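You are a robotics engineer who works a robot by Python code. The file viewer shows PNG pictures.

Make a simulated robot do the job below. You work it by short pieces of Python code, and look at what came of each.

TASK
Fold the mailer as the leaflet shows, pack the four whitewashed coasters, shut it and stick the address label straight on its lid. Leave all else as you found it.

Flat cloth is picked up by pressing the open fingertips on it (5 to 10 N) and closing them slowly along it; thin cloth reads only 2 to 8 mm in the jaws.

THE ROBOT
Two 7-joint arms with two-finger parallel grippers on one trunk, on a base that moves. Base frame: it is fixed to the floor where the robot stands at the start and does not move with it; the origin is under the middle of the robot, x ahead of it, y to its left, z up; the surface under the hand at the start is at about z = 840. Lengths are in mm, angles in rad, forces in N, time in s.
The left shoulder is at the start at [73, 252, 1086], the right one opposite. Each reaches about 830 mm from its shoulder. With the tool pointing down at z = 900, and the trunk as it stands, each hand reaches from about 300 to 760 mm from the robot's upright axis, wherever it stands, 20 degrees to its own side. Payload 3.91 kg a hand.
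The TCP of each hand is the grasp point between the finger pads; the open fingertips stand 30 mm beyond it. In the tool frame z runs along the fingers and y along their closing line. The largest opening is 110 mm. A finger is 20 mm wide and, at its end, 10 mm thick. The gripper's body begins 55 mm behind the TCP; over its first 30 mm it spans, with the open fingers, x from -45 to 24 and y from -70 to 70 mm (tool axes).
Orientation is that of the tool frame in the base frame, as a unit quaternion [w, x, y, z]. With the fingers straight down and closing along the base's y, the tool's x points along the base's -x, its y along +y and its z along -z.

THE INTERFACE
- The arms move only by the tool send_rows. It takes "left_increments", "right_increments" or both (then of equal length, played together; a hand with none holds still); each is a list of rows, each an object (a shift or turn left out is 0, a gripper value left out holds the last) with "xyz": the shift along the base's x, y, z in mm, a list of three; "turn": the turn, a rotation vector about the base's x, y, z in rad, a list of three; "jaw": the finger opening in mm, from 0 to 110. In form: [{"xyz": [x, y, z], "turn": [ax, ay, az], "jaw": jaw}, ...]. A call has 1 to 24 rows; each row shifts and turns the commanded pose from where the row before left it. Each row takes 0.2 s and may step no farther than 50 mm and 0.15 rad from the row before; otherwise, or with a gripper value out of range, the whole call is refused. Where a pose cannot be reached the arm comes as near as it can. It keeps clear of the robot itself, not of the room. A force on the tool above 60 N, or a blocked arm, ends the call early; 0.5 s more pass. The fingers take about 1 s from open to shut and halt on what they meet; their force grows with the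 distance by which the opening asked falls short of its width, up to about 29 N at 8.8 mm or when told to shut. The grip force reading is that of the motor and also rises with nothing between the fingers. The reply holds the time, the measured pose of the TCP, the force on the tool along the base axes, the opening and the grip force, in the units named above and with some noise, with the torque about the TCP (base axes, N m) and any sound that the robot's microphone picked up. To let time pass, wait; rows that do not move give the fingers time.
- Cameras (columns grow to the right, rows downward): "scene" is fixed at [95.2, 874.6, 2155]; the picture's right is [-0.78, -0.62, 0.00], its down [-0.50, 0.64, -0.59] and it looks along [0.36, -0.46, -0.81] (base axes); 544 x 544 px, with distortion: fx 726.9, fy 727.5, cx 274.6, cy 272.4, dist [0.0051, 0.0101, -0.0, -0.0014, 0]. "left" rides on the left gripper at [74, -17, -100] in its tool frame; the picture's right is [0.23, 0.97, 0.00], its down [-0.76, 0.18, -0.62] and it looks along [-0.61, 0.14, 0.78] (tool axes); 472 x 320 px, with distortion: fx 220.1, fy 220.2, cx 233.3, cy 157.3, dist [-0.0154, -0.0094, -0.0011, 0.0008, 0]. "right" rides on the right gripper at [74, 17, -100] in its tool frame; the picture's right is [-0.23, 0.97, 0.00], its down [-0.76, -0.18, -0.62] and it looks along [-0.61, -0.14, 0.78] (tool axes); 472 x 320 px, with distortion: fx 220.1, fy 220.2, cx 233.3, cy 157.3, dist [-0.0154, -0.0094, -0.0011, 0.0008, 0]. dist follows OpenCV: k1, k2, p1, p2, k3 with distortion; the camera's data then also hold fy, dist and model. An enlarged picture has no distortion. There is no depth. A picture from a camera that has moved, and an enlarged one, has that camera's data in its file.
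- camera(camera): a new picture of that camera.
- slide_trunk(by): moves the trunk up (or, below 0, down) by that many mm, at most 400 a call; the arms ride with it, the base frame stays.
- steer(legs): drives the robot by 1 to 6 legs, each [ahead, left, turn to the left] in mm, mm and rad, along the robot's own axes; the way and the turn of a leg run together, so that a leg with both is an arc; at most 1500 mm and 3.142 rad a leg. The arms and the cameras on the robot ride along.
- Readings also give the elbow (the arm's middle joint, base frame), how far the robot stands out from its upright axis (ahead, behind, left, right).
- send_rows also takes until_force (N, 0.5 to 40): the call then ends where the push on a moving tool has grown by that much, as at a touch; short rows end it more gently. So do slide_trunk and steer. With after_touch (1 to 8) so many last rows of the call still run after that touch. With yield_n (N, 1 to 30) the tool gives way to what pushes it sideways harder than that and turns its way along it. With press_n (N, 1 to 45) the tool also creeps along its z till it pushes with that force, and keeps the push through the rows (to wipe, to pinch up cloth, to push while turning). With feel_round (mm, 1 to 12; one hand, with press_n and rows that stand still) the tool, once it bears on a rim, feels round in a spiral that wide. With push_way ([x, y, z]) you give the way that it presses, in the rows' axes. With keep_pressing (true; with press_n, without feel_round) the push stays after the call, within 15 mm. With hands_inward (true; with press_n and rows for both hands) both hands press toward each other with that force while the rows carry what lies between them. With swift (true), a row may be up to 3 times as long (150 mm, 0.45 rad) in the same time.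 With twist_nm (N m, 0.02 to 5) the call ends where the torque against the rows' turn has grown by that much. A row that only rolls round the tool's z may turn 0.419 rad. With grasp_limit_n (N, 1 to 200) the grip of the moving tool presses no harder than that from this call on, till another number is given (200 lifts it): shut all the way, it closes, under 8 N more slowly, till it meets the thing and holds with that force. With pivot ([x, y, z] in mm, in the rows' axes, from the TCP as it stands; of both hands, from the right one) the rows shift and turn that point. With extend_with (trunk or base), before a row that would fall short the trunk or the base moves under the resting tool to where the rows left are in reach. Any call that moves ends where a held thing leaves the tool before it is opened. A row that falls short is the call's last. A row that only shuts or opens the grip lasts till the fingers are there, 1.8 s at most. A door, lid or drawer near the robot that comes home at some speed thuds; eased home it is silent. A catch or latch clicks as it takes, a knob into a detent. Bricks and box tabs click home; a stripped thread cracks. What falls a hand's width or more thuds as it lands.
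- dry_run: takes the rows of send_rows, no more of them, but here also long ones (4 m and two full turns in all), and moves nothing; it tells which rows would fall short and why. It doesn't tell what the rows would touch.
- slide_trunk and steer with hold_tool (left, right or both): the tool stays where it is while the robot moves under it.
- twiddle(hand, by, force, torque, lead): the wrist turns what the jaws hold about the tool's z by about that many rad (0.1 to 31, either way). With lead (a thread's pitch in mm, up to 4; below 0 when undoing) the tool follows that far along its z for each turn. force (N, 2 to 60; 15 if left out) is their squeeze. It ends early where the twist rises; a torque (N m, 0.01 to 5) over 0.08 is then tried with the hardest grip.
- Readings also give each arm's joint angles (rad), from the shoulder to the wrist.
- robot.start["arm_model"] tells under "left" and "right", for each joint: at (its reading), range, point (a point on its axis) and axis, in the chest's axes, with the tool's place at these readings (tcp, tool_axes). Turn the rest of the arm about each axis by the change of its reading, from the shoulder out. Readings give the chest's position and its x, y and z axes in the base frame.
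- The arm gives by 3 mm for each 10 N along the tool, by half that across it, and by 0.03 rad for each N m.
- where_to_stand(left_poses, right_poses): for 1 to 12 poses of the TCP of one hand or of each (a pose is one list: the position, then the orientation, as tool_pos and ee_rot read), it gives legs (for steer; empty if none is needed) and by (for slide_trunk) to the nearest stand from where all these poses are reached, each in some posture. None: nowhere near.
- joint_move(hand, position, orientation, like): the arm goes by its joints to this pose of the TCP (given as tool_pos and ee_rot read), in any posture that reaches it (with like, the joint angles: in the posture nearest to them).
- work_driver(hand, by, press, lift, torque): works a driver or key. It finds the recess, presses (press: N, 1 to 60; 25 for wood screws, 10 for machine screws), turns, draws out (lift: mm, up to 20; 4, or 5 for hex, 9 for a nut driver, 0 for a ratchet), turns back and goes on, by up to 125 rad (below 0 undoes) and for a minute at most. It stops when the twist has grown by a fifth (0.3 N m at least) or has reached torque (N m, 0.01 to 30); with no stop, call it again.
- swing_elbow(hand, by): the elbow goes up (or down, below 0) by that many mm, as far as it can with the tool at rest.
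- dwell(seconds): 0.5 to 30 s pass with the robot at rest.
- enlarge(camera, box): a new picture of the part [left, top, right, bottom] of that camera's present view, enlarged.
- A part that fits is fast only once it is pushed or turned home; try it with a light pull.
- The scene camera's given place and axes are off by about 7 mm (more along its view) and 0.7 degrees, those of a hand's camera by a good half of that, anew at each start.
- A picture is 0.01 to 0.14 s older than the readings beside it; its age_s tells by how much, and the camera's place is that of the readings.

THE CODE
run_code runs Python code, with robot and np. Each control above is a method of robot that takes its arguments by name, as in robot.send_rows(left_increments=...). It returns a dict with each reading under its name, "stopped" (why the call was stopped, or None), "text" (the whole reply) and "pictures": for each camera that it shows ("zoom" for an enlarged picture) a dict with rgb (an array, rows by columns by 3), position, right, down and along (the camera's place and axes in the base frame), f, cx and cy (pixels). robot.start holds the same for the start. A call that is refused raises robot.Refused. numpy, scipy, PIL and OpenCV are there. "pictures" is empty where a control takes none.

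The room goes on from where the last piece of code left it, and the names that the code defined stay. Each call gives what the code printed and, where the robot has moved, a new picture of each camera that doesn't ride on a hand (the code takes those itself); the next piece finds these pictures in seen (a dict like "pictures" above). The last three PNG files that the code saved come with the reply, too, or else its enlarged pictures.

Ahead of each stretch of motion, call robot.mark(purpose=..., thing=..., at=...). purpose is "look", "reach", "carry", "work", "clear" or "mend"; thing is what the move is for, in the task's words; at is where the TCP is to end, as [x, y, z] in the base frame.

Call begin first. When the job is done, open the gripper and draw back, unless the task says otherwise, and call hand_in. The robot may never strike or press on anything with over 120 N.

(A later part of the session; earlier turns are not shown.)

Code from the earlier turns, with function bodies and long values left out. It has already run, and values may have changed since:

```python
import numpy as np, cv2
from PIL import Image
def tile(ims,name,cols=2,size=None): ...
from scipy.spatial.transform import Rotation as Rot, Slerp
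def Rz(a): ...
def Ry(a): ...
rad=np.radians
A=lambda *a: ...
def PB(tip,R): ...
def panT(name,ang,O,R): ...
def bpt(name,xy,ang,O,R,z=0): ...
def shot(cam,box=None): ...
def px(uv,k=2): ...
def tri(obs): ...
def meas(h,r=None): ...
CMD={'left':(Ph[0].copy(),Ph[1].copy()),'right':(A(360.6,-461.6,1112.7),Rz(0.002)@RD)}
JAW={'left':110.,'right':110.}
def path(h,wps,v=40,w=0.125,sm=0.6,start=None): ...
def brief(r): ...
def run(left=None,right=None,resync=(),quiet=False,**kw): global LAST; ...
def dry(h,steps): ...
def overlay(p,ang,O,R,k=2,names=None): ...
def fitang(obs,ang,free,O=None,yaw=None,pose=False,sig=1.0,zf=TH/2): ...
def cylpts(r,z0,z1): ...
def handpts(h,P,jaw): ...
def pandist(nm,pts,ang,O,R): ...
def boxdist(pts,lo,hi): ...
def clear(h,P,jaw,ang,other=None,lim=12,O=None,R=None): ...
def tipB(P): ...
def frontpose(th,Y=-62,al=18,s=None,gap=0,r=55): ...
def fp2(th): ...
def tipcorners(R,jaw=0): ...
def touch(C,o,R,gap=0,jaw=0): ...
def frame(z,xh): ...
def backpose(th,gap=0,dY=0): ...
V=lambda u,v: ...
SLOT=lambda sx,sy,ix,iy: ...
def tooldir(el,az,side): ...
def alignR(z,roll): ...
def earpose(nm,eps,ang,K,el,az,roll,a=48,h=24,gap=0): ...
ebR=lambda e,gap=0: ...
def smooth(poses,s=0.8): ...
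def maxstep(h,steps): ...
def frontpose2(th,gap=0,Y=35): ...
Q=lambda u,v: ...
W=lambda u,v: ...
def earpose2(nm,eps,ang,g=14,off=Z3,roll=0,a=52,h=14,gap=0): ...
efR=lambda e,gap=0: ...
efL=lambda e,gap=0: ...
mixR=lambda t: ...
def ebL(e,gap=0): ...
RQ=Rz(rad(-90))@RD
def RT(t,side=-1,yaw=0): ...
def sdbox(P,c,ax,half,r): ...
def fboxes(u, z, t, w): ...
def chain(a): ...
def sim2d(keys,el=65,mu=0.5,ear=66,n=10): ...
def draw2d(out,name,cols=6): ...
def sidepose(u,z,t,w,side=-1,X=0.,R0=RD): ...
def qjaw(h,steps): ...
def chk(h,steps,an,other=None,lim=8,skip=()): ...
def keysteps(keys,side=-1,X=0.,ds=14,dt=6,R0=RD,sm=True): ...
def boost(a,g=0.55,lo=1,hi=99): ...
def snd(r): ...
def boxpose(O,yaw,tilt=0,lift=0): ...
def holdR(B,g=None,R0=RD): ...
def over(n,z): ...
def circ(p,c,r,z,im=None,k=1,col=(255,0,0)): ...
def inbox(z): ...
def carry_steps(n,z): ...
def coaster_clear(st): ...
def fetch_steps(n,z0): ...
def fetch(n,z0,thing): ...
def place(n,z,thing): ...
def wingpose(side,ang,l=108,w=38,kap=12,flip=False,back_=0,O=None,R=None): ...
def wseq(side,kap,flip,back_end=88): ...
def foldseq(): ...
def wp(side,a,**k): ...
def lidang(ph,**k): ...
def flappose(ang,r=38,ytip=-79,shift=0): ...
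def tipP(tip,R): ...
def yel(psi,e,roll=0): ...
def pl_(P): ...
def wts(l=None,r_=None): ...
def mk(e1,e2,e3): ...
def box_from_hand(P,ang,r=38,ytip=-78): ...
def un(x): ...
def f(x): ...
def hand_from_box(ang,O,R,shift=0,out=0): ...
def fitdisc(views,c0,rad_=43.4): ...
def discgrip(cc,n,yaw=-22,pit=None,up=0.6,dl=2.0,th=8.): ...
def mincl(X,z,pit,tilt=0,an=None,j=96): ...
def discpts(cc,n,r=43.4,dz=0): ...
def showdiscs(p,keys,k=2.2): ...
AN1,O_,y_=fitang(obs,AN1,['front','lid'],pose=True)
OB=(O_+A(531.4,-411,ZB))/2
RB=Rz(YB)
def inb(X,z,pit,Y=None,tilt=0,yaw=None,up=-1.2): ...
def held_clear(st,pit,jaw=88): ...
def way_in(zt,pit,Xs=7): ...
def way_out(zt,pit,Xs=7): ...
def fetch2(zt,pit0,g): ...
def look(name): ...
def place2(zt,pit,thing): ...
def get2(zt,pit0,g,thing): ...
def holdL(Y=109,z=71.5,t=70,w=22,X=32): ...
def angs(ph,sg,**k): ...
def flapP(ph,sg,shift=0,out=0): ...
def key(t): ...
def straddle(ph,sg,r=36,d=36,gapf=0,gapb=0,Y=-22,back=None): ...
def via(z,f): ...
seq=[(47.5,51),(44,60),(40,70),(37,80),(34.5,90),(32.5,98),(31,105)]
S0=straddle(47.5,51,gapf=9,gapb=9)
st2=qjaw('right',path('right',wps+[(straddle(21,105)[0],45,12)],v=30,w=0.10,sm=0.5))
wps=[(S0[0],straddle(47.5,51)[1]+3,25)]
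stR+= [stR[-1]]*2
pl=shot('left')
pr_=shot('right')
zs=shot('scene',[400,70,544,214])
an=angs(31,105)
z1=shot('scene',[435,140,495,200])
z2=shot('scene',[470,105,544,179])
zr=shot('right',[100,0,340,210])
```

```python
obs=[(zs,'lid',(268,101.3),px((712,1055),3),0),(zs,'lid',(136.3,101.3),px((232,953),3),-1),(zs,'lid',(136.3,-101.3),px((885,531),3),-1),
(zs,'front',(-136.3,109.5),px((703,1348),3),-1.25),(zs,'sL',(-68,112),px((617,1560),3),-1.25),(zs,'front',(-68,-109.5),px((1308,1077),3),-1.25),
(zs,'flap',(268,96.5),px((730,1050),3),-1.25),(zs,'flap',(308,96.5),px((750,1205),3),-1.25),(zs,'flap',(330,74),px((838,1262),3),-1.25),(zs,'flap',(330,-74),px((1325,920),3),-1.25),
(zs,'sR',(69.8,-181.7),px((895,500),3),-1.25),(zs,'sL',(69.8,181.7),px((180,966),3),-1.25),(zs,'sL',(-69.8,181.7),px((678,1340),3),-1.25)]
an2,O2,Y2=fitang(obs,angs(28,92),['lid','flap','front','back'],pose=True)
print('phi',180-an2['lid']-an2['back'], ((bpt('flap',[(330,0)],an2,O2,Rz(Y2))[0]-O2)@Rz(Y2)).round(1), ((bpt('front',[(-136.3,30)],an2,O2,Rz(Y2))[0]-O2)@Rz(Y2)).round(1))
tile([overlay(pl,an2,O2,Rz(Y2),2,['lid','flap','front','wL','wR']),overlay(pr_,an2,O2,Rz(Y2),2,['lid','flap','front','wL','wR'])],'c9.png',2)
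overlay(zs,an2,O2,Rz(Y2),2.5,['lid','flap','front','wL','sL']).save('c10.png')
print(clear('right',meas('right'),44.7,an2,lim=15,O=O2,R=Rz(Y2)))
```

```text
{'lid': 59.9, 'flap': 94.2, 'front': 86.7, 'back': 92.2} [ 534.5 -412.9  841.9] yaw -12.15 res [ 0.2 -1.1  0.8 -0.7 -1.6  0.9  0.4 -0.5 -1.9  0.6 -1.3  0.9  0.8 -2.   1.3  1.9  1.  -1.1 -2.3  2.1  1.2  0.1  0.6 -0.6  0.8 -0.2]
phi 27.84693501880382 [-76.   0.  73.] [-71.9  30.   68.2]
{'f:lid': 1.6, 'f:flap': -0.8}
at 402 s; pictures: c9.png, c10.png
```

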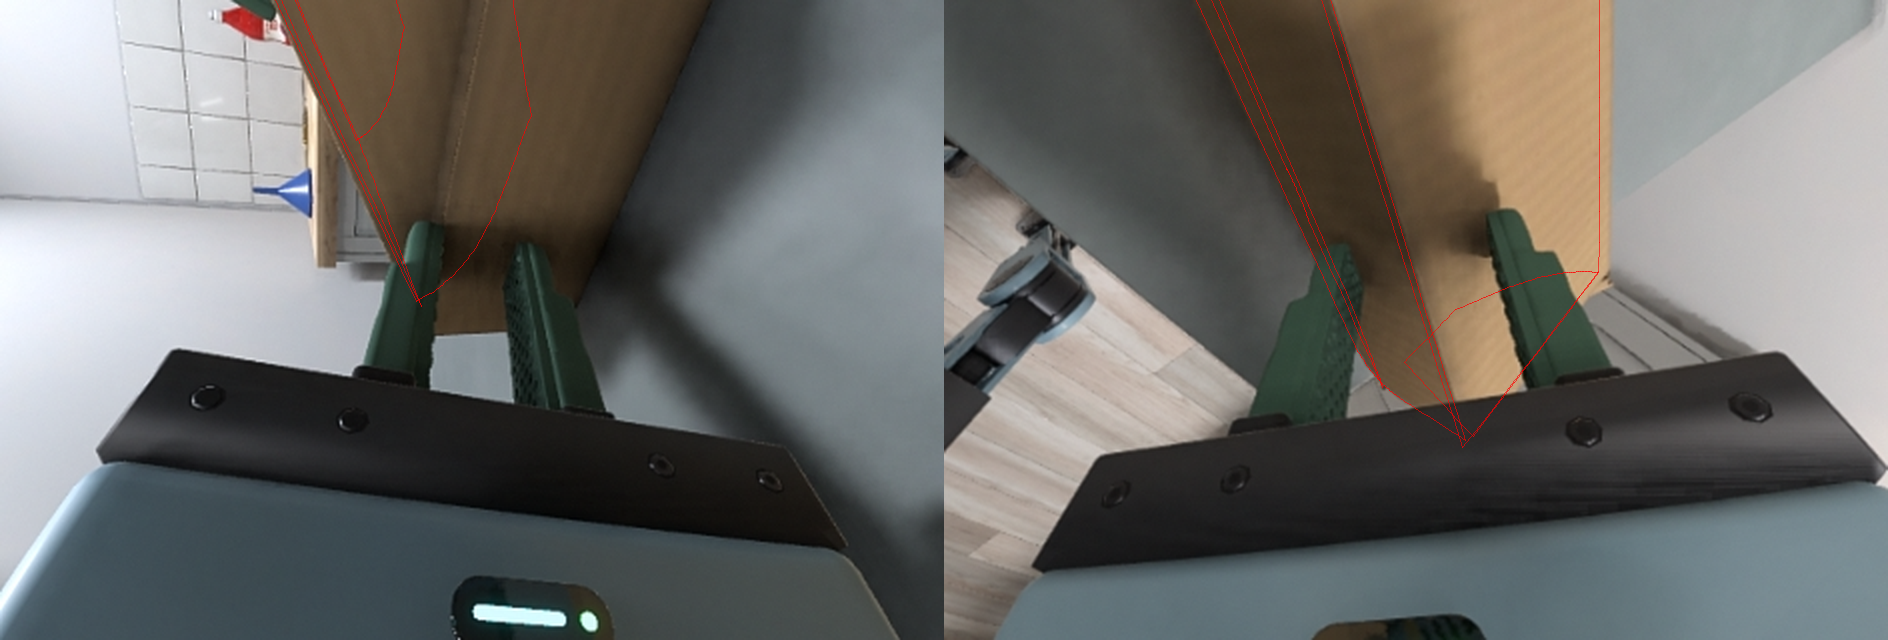

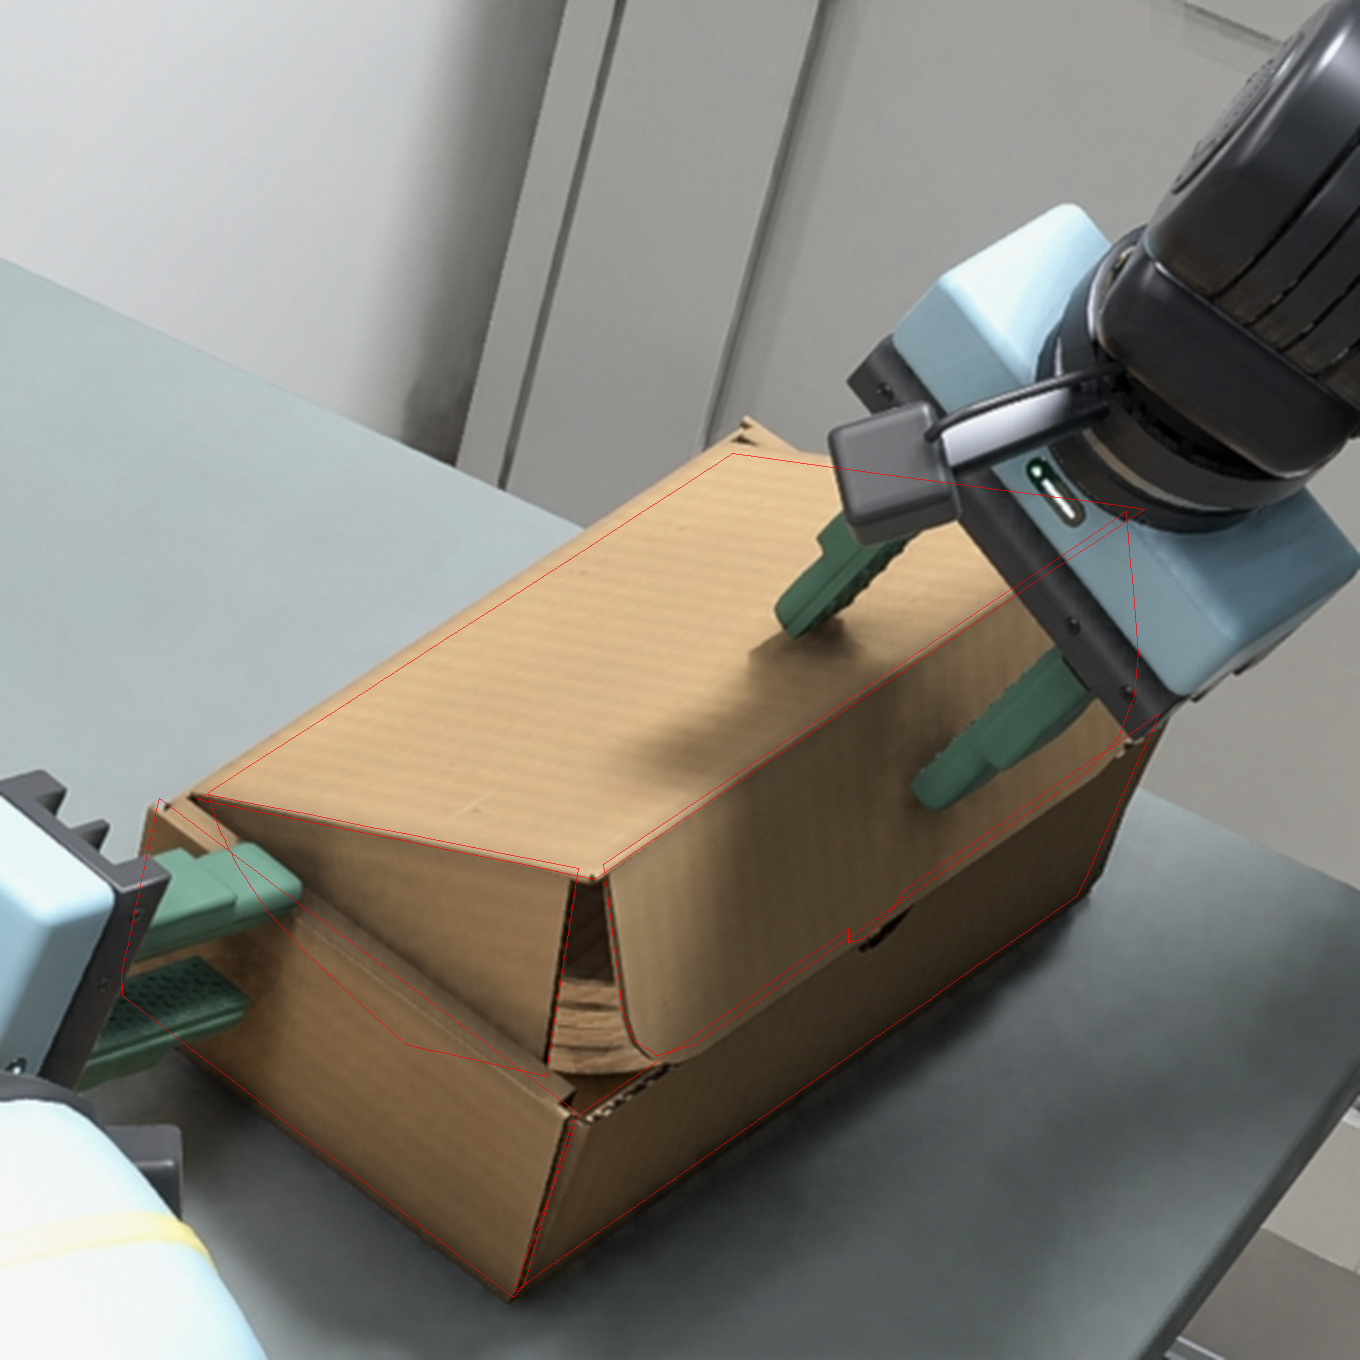

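```python
OB,YB=O2,Y2; RB=Rz(YB); AN1['back']=92.0; AN1['front']=86.7
Pm=meas('right')
def tips(P,jaw):
    c=P[0]+30*P[1][:,2]; a=c+P[1][:,1]*jaw/2; b=c-P[1][:,1]*jaw/2
    a,b=RB.T@(a-OB),RB.T@(b-OB)
    return (a,b) if a[0]<b[0] else (b,a)
tf,tb=tips(Pm,44.7); print(tf.round(1),tb.round(1), 'cmd',[t.round(1) for t in tips(CMD['right'],44.3)])
Rf,t0=panT('flap',an2,OB,RB); print('flap coords',(Rf.T@(OB+RB@tf-t0)).round(1))
Rl,t1=panT('lid',an2,OB,RB); print('lid coords',(Rl.T@(OB+RB@tb-t1)).round(1))
for ph,sg in [(27.8,94.2),(29.5,98),(30,102),(30,107),(26,106),(21,106)]:
    P,wd,t,a=straddle(ph,sg,r=34,d=36,Y=-20); print(ph,sg,[x.round(1) for x in tips(P,wd)],round(wd,1),round(t,1),'flap tip',((bpt('flap',[(330,0)],a,OB,RB)[0]-OB)@RB).round(1))
print(Rot.from_matrix(RB.T@Pm[1]@RQ.T).as_rotvec()*57.3)
```

```text
[-64.1 -18.9 102. ] [-22.4 -20.2 118.1] cmd [array([-61.2, -18.1, 102.1]), array([-20. , -19.4, 118.4])]
flap coords [298.7 -18.9  -0.7]
lid coords [237.2 -20.2  -3.1]
27.8 94.2 [array([-65.6, -20. ,  99. ]), array([-18.5, -20. , 114. ])] 49.5 17.6 flap tip [-75.7   0.   72.9]
29.5 98 [array([-62.6, -20. , 101.9]), array([-17.1, -20. , 116.5])] 47.8 17.7 flap tip [-71.7   0.   75.4]
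30 102 [array([-60.1, -20. , 102.2]), array([-16.6, -20. , 117.2])] 46.0 19.1 flap tip [-67.6   0.   75.1]
30 107 [array([-57.3, -20. , 101.3]), array([-16.6, -20. , 117.2])] 43.7 21.4 flap tip [-62.4  -0.   73.7]
26 106 [array([-59.9, -20. ,  92.7]), array([-19.9, -20. , 111.3])] 44.2 24.9 flap tip [-63.5  -0.   64.9]
21 106 [array([-61.5, -20. ,  81.7]), array([-23.3, -20. , 103.7])] 44.2 29.9 flap tip [-62.7  -0.   53.7]
[ -0.0434 -21.1504  -1.7099]
at 402 s; pictures: none, as the robot has not moved
```

```python
robot.mark(purpose='work',thing='mailer (hold it down more firmly)',at=list(map(float,meas('left')[0])))
r=robot.send_rows(left_increments=[{'xyz':[0,0,0]}]*3,press_n=28,push_way=[0,0,-1],keep_pressing=True); LAST=r; brief(r)
P0=CMD['right']; P1=(P0[0]+RB@A(7,0,2.5),P0[1])
robot.mark(purpose='work',thing='tuck flap of the mailer',at=list(map(float,P1[0])))
st=path('right',[(P1,None,2.5)],sm=0.4)
r=run(right=st)
zs=shot('scene',[400,70,544,214]); pr_=shot('right'); z1=shot('scene',[435,140,495,200])
an=angs(29.5,106)
tile([overlay(zs,an,OB,RB,1.6,['lid','flap','front']),Image.fromarray(z1['rgb']).resize((870,870),Image.LANCZOS)],'c11.png',2)
overlay(pr_,an,OB,RB,2.5,['lid','flap','front']).save('c12.png')
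```

```text
t 403.0 stopped None
l pos [ 598.2 -277.5  906.3] dcmd [ 1.   2.4 -8. ] drot 0.046 F [0.9, 2.2, 25.9] M [-0.8, 0.31, 0.04] jaw 25.8 grip 12.0
r pos [ 477.3 -420.5  980.1] dcmd [-2.9 -0.5  0. ] drot 0.007 F [-4.3, -1.4, 1.9] M [0.01, 0.14, 0.06] jaw 44.7 grip 1.0
left joints allow a turn about the tool's z of: [2.967, -3.316]
t 404.1 stopped None
l pos [ 598.4 -278.   906. ] dcmd [ 1.2  1.9 -8.3] drot 0.047 F [0.6, 2.3, 27.1] M [-0.83, 0.34, 0.04] jaw 26.1 grip 12.6
r pos [ 484.2 -422.5  984.2] dcmd [-2.8 -1.1  1.6] drot 0.009 F [-5.4, -0.9, 1.2] M [0.01, 0.21, 0.08] jaw 44.6 grip 2.0
right joints allow a turn about the tool's z of: [2.618, -3.316]
at 404 s; pictures: scene, c11.png, c12.png
```

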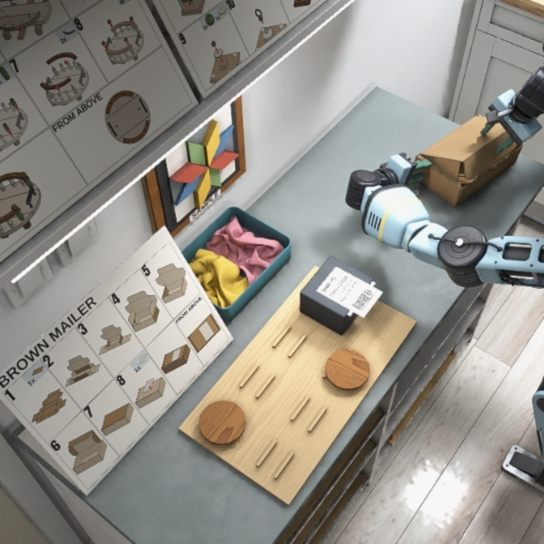

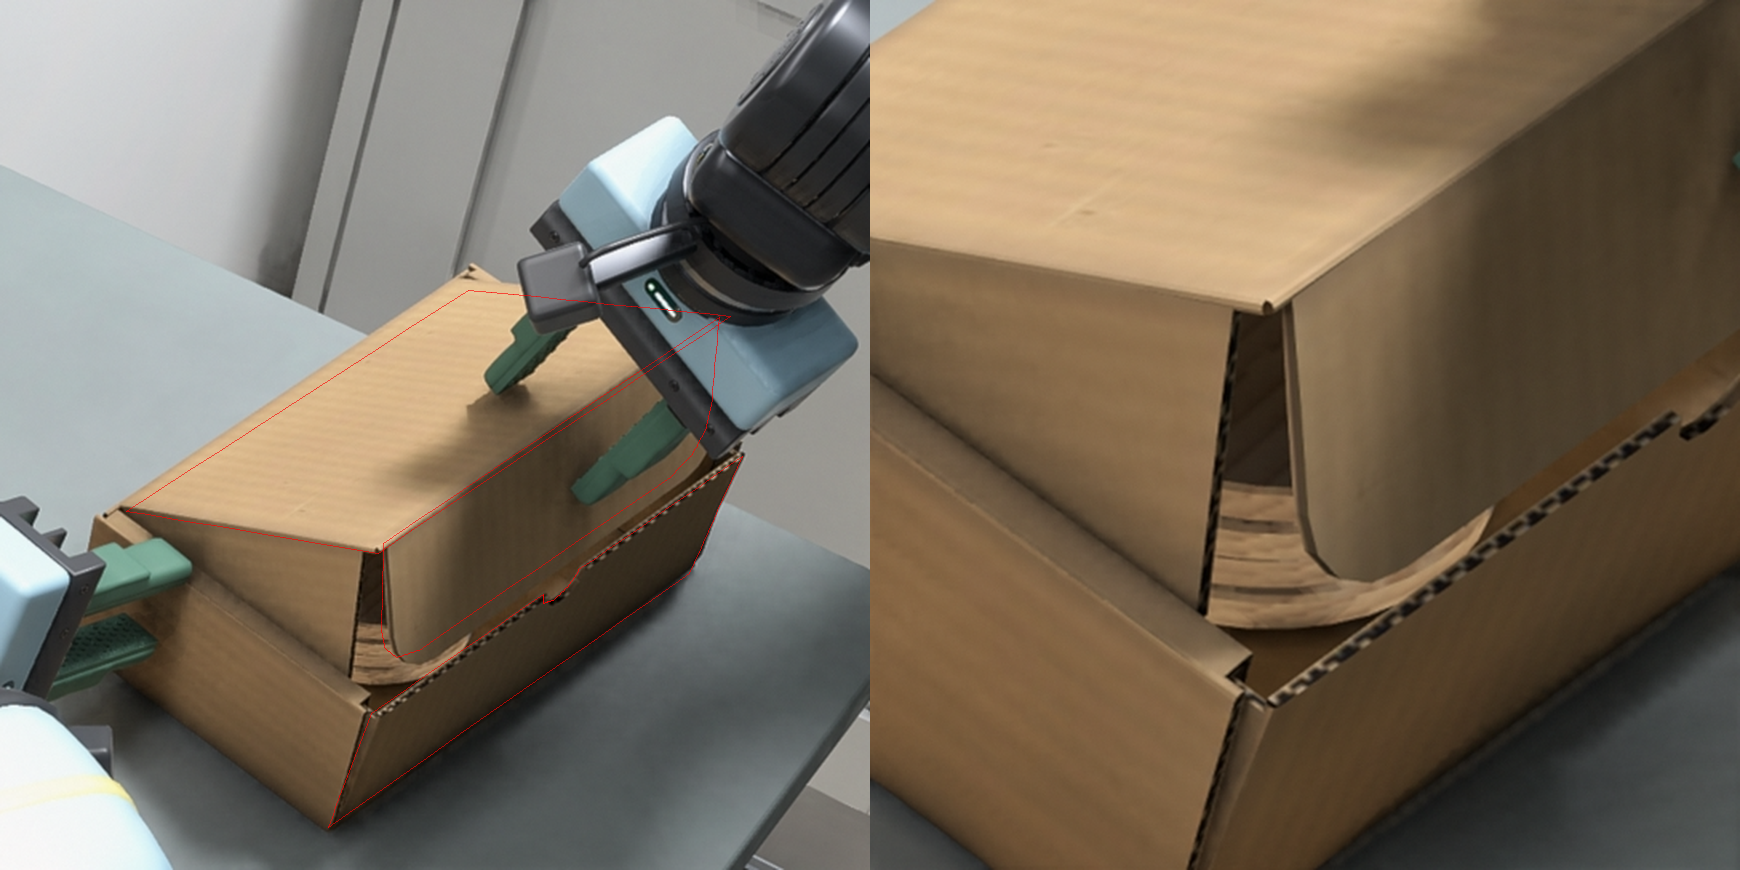

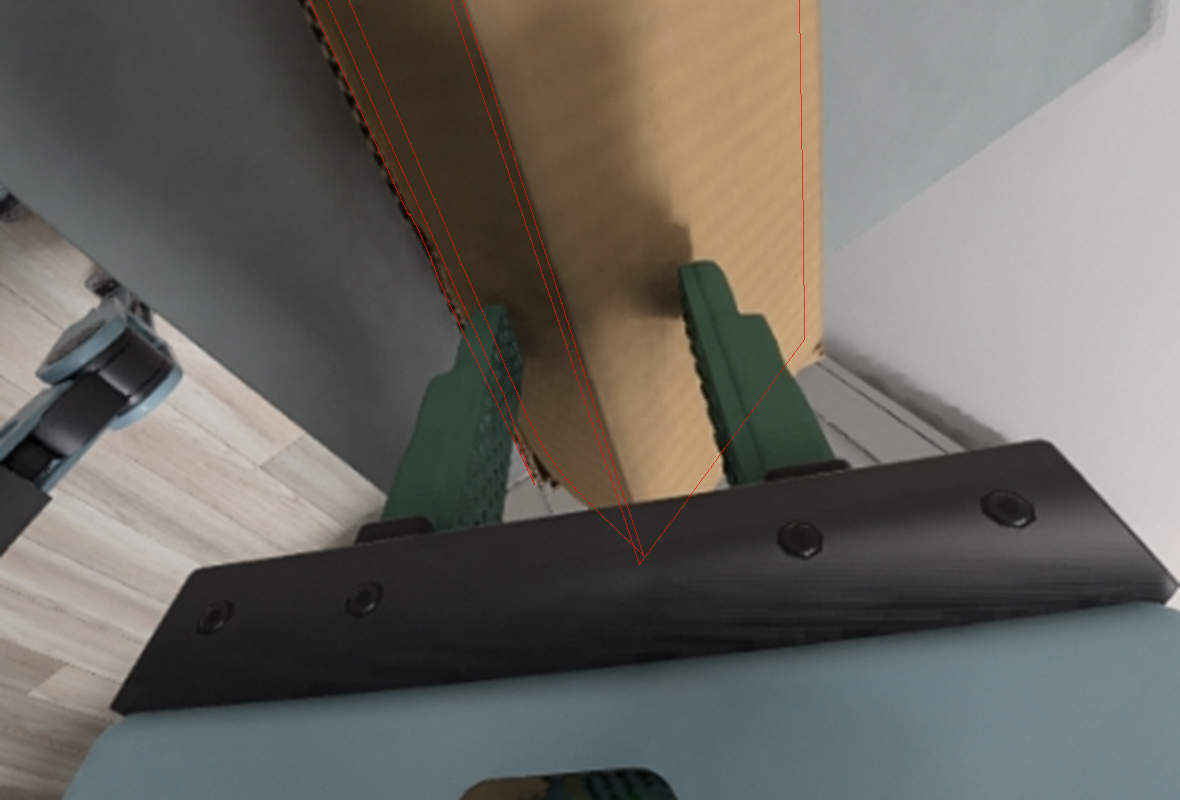

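```python
def two(F,Bk,Y):
    F=A(F[0],Y,F[1]); Bk=A(Bk[0],Y,Bk[1]); v=Bk-F; t=np.degrees(np.arctan2(v[2],v[0]))
    return PB((F+Bk)/2,Rz(rad(-1.7))@Ry(rad(-t))@RQ),float(np.linalg.norm(v)),t
def onlid(ph,d,gap=0):
    a=angs(ph,95); q=RB.T@(bpt('lid',[(268-d,0)],a,OB,RB,-1.25-gap)[0]-OB); return q[[0,2]]
def onflap(ph,sg,r,gap=0):
    a=angs(ph,sg); q=RB.T@(bpt('flap',[(268+r,0)],a,OB,RB,-1.25-gap)[0]-OB); return q[[0,2]]
tf,tb=tips(meas('right'),44.6); cf,cb=tips(CMD['right'],44.3); print(tf.round(1),tb.round(1),cf.round(1),cb.round(1))
print(onflap(29.8,104.5,30),onlid(29.8,38))
Yc=cf[1]/2+cb[1]/2
plan=[]
off=A(3,-1.5)
for ph in (26,22,19.5):
    F=onflap(ph,104.5,29.5,-0.5)+off
    # back finger: 44.3 from the front one, 1 mm over the lid
    ds=np.linspace(25,50,251); Bs=np.array([onlid(ph,d,1.0)+off for d in ds]); k=np.argmin(abs(np.linalg.norm(Bs-F,axis=1)-44.3))
    P,w,t=two(F,Bs[k],Yc); plan.append((P,44.31,ph,104.5,off)); print(ph,F.round(1),Bs[k].round(1),'d',ds[k],round(w,1),round(t,1))
d0=ds[k]
for ph,F,of in ((16,(-72,80),A(1.5,-3)),(11,(-85,74),A(0.5,-3.5)),(5,(-90,66),A(0,-3.5)),(1,(-91,60),A(0,-3.5))):
    Bk=onlid(ph,d0)+of; P,w,t=two(A(*F)+of,Bk,Yc); plan.append((P,w,ph,97 if ph>10 else 92,of)); print(ph,F,Bk.round(1),round(w,1),round(t,1))
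for P,w,ph,sg,of in plan:
    Q=(P[0]-RB@A(of[0],0,of[1]),P[1]); print(ph,clear('right',Q,w,angs(ph,sg),other=(meas('left'),26),lim=12))
stA=qjaw('right',path('right',[(P,w,4.5) for P,w,*_ in plan],w=0.05,sm=0.4)); print([j for _,j in stA]); dry('right',stA)
for P,j in stA: print([x.round(0) for x in tips(P,j)])
```

```text
[-57.2 -19.6 106.3] [-15.6 -20.8 122.3] [-54.2 -18.1 104.6] [-13.  -19.4 120.9]
[-57.7902 105.103 ] [-15.072  115.9096]
26 [-56.4  95.7] [-14.3 109.7] d 38.3 44.3 18.4
22 [-58.1  86.9] [-17.1 103.8] d 38.3 44.3 22.4
19.5 [-58.8  81.4] [-18.7 100.1] d 38.3 44.3 24.9
16 (-72, 80) [-22.3  92.2] 50.5 17.5
11 (-85, 74) [-25.3  83.8] 60.6 12.7
5 (-90, 66) [-27.3  74.1] 63.8 10.5
1 (-91, 60) [-27.7  67.6] 64.2 10.0
26 {'f:lid': 0.9, 'f:flap': -0.8}
22 {'f:lid': 0.9, 'f:flap': -0.8}
19.5 {'f:front': 9.3, 'f:lid': 0.9, 'f:flap': -0.8}
16 {'f:front': 10.0, 'f:lid': -0.1, 'f:flap': 5.5}
11 {'f:lid': -0.1}
5 {'f:lid': -0.0}
1 {'f:lid': -0.0}
[np.float64(44.31), np.float64(44.31), np.float64(44.31), np.float64(44.31), np.float64(44.31), np.float64(44.31), np.float64(44.31), 48.6, 48.6, 56.14, 60.28, 60.28, 64.23, 64.23, 64.23]
right 15 rows: every row is in reach
[array([-55., -18., 103.]), array([-13., -19., 118.])]
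[array([-56., -18.,  99.]), array([-14., -19., 113.])]
[array([-57., -18.,  95.]), array([-15., -19., 109.])]
[array([-57., -18.,  90.]), array([-16., -19., 106.])]
[array([-58., -18.,  86.]), array([-17., -19., 103.])]
[array([-59., -18.,  82.]), array([-19., -19., 101.])]
[array([-62., -18.,  80.]), array([-21., -19.,  97.])]
[array([-67., -18.,  78.]), array([-21., -19.,  95.])]
[array([-70., -18.,  77.]), array([-24., -19.,  91.])]
[array([-78., -18.,  73.]), array([-24., -20.,  88.])]
[array([-84., -18.,  70.]), array([-25., -20.,  84.])]
[array([-86., -18.,  67.]), array([-27., -20.,  79.])]
[array([-90., -18.,  63.]), array([-27., -20.,  75.])]
[array([-91., -18.,  59.]), array([-28., -20.,  70.])]
[array([-91., -18.,  56.]), array([-28., -20.,  68.])]
at 404 s; pictures: scene
```

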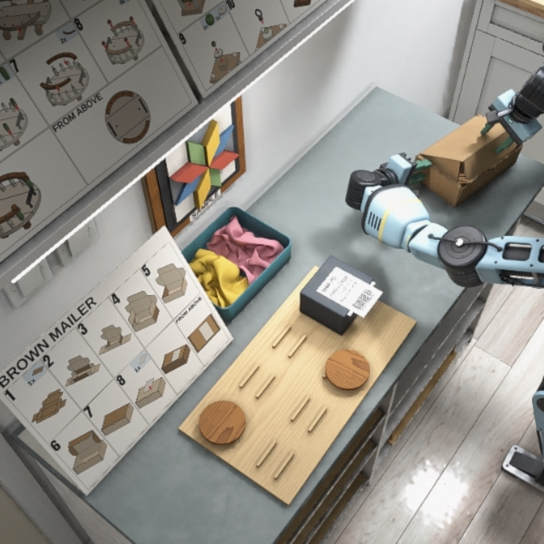

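```python
robot.mark(purpose='work',thing='lid of the mailer (shut it, flap inside the front wall)',at=list(map(float,stA[-1][0][0])))
r=run(right=stA[:7])
zs=shot('scene',[400,70,544,214]); pr_=shot('right'); z1=shot('scene',[435,140,495,200])
an=angs(19,104)
tile([overlay(zs,an,OB,RB,1.6,['lid','flap','front']),Image.fromarray(z1['rgb']).resize((870,870),Image.LANCZOS)],'c13.png',2)
overlay(pr_,an,OB,RB,2.5,['lid','flap','front']).save('c14.png')
```

```text
t 406.1 stopped None
l pos [ 597.5 -278.3  905.5] dcmd [ 0.3  1.6 -8.8] drot 0.047 F [0.4, 0.8, 26.9] M [-0.87, 0.34, 0.03] jaw 26.2 grip 12.6
r pos [ 478.4 -420.6  960.3] dcmd [-0.8 -0.8  1.9] drot 0.011 F [-1.9, -1.9, 4.3] M [-0.11, -0.07, -0.07] jaw 45.3 grip 2.4
right joints allow a turn about the tool's z of: [2.618, -3.316]
at 406 s; pictures: scene, c13.png, c14.png
```

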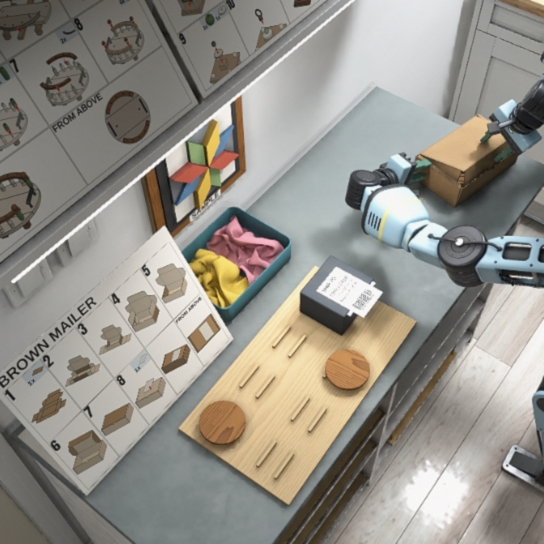

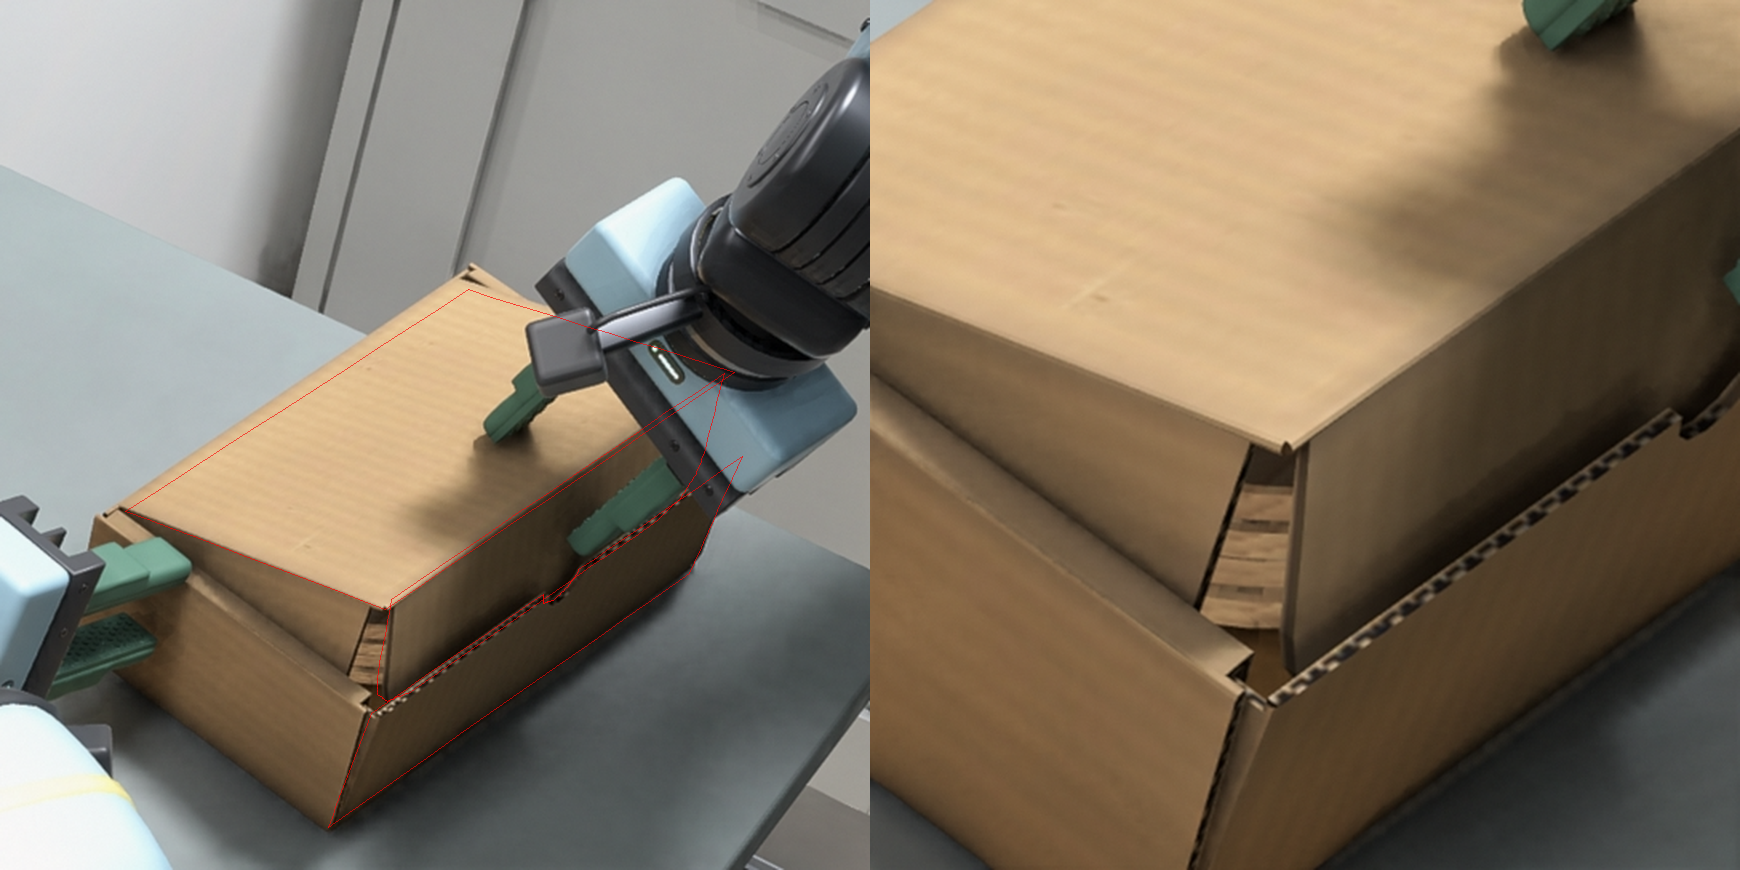

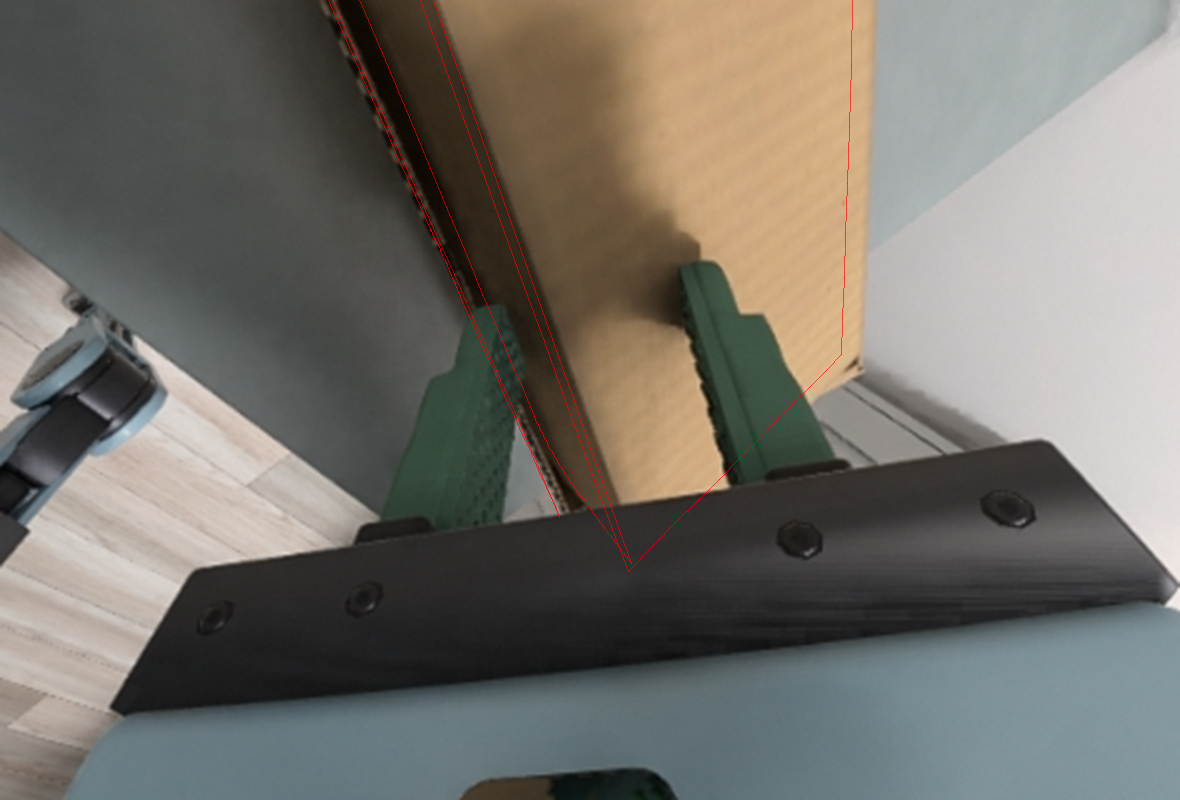

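```python
r=run(right=stA[7:]+[stA[-1]]*2); print(snd(r))
print([x.round(1) for x in tips(meas('right'),64.2)])
zs=shot('scene',[400,70,544,214]); pr_=shot('right'); z1=shot('scene',[435,140,495,200]); pl=shot('left')
an=angs(0,90)
tile([overlay(zs,an,OB,RB,1.6,['lid','front']),Image.fromarray(z1['rgb']).resize((870,870),Image.LANCZOS)],'c15.png',2)
tile([overlay(pl,an,OB,RB,2,['lid','front']),overlay(pr_,an,OB,RB,2,['lid','front'])],'c16.png',2)
```

```text
t 408.1 stopped None
l pos [ 597.8 -278.3  905.5] dcmd [ 0.6  1.6 -8.8] drot 0.047 F [-0.4, 1.7, 29.1] M [-0.89, 0.35, -0.03] jaw 26.6 grip 13.8
r pos [ 466.7 -418.6  933.3] dcmd [-0.8 -1.2 -0.2] drot 0.011 F [-0.1, -1.0, 1.9] M [-0.02, -0.09, 0.01] jaw 64.6 grip 0.1
right joints allow a turn about the tool's z of: [2.967, -3.142]
[]
[array([-91.1, -19.1,  56. ]), array([-28. , -20.8,  67.8])]
at 408 s; pictures: scene, c15.png, c16.png
```

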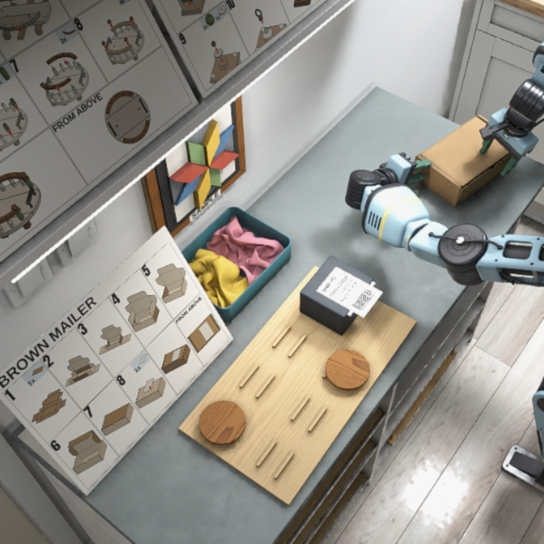

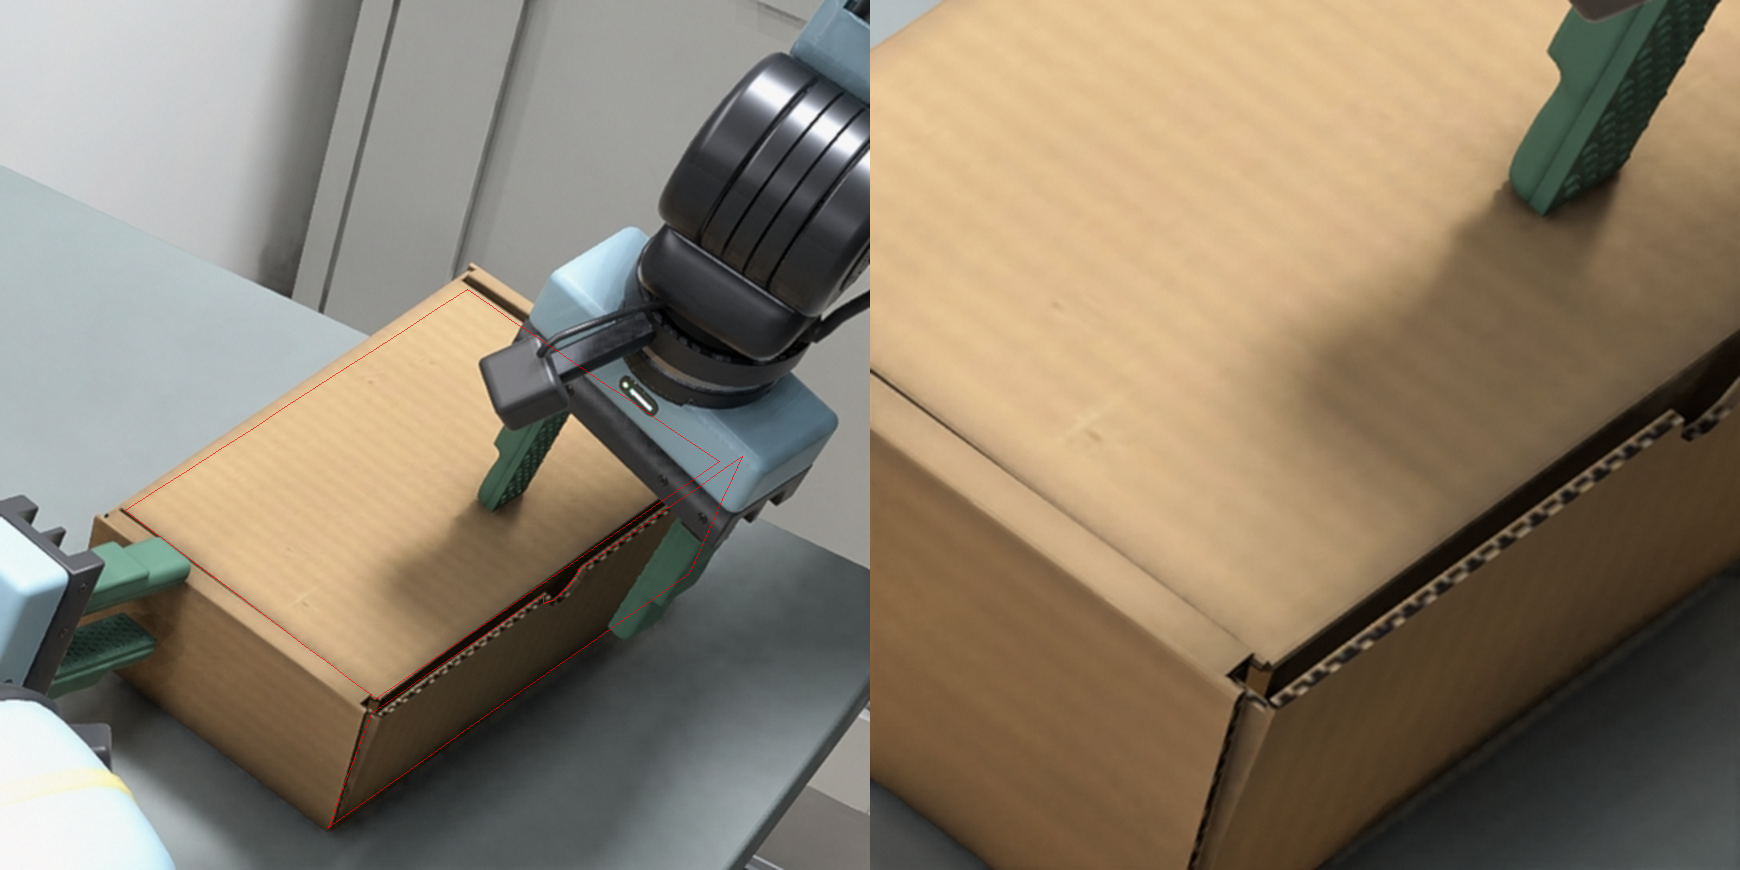

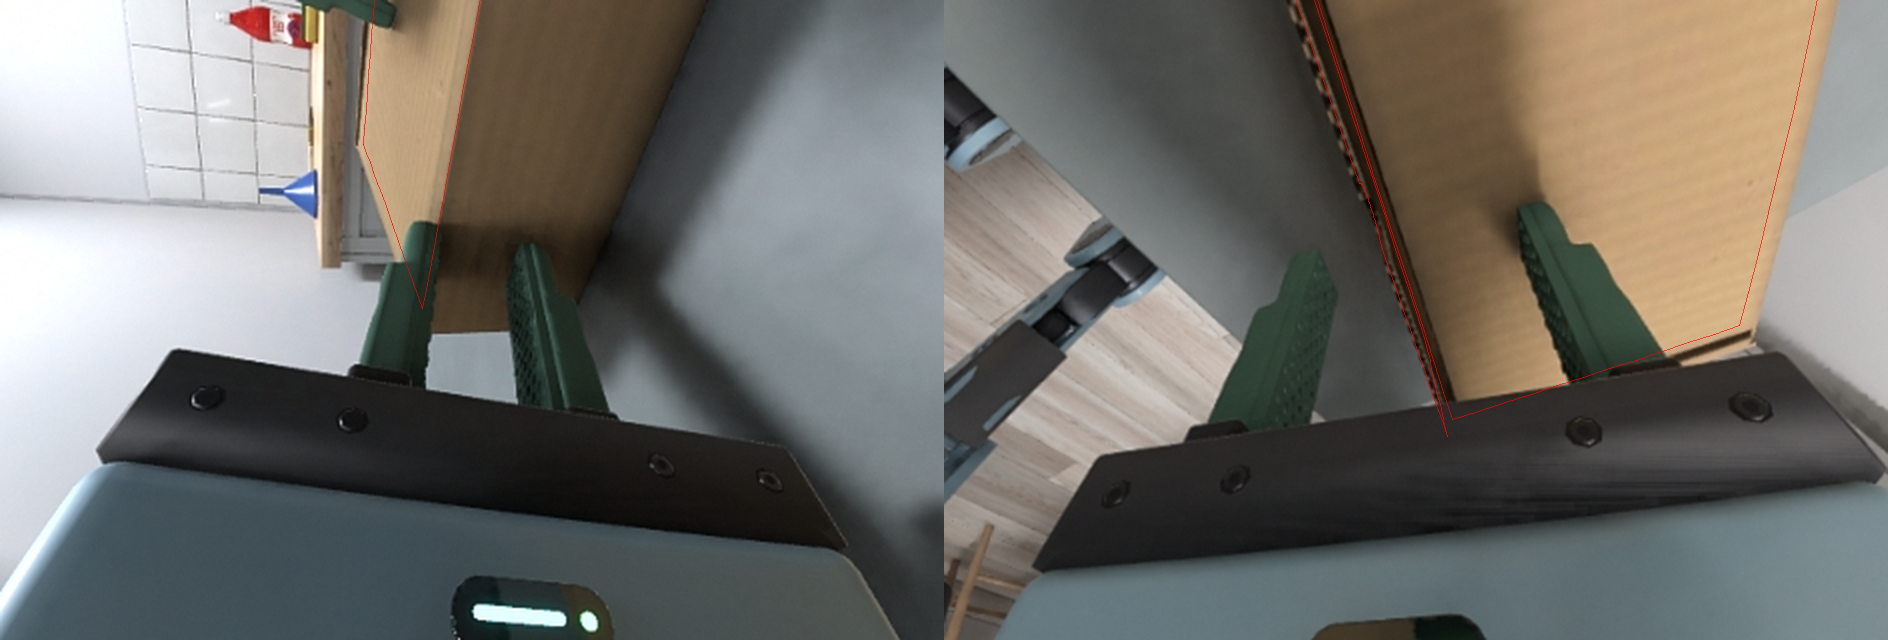

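```python
P0=CMD['right']; 
st=[((P0[0]-A(0,0,1.0*k),P0[1]),JAW['right']) for k in range(1,10)]
robot.mark(purpose='work',thing='lid of the mailer (press it home)',at=list(map(float,P0[0]-A(0,0,4))))
r=run(right=st,until_force=8); print(snd(r))
print([x.round(1) for x in tips(meas('right'),64.2)])
r=robot.dwell(seconds=3); LAST=r; brief(r)
zs=shot('scene',[400,70,544,214]); pr_=shot('right'); z1=shot('scene',[435,140,495,200]); pl=shot('left')
tile([Image.fromarray(zs['rgb']).resize((870,870),Image.LANCZOS),Image.fromarray(z1['rgb']).resize((870,870),Image.LANCZOS)],'c17.png',2)
```

```text
t 409.8 stopped stopped in row 6 (right hand): the force on the tool changed by as much as was asked; the commanded pose now lies on the row's line, as far along as the tool got
l pos [ 597.6 -278.6  905.5] dcmd [ 0.4  1.3 -8.8] drot 0.047 F [0.3, 2.5, 27.8] M [-0.89, 0.36, -0.01] jaw 26.6 grip 13.5
r pos [ 467.7 -417.6  932.9] dcmd [ 0.2 -0.2  8.4] drot 0.011 F [-0.5, 0.1, 0.5] M [-0.03, -0.04, 0.0] jaw 64.1 grip 0.0
right joints allow a turn about the tool's z of: [2.967, -3.142]
stopped in row 6 (right hand): the force on the tool changed by as much as was asked; the commanded pose now lies on the row's line, as far along as the tool got
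[]
[array([-90.3, -17.9,  55.6]), array([-27.3, -19.6,  67.4])]
t 412.8 stopped None
l pos [ 597.6 -278.7  905.5] dcmd [ 0.4  1.2 -8.8] drot 0.047 F [0.2, 2.5, 28.4] M [-0.87, 0.35, -0.04] jaw 26.6 grip 13.5
r pos [ 468.4 -418.5  931.6] dcmd [ 0.7 -0.9 -1.3] drot 0.008 F [0.7, -0.8, 2.7] M [-0.02, -0.13, 0.0] jaw 64.5 grip 1.0
at 413 s; pictures: scene, c17.png
```

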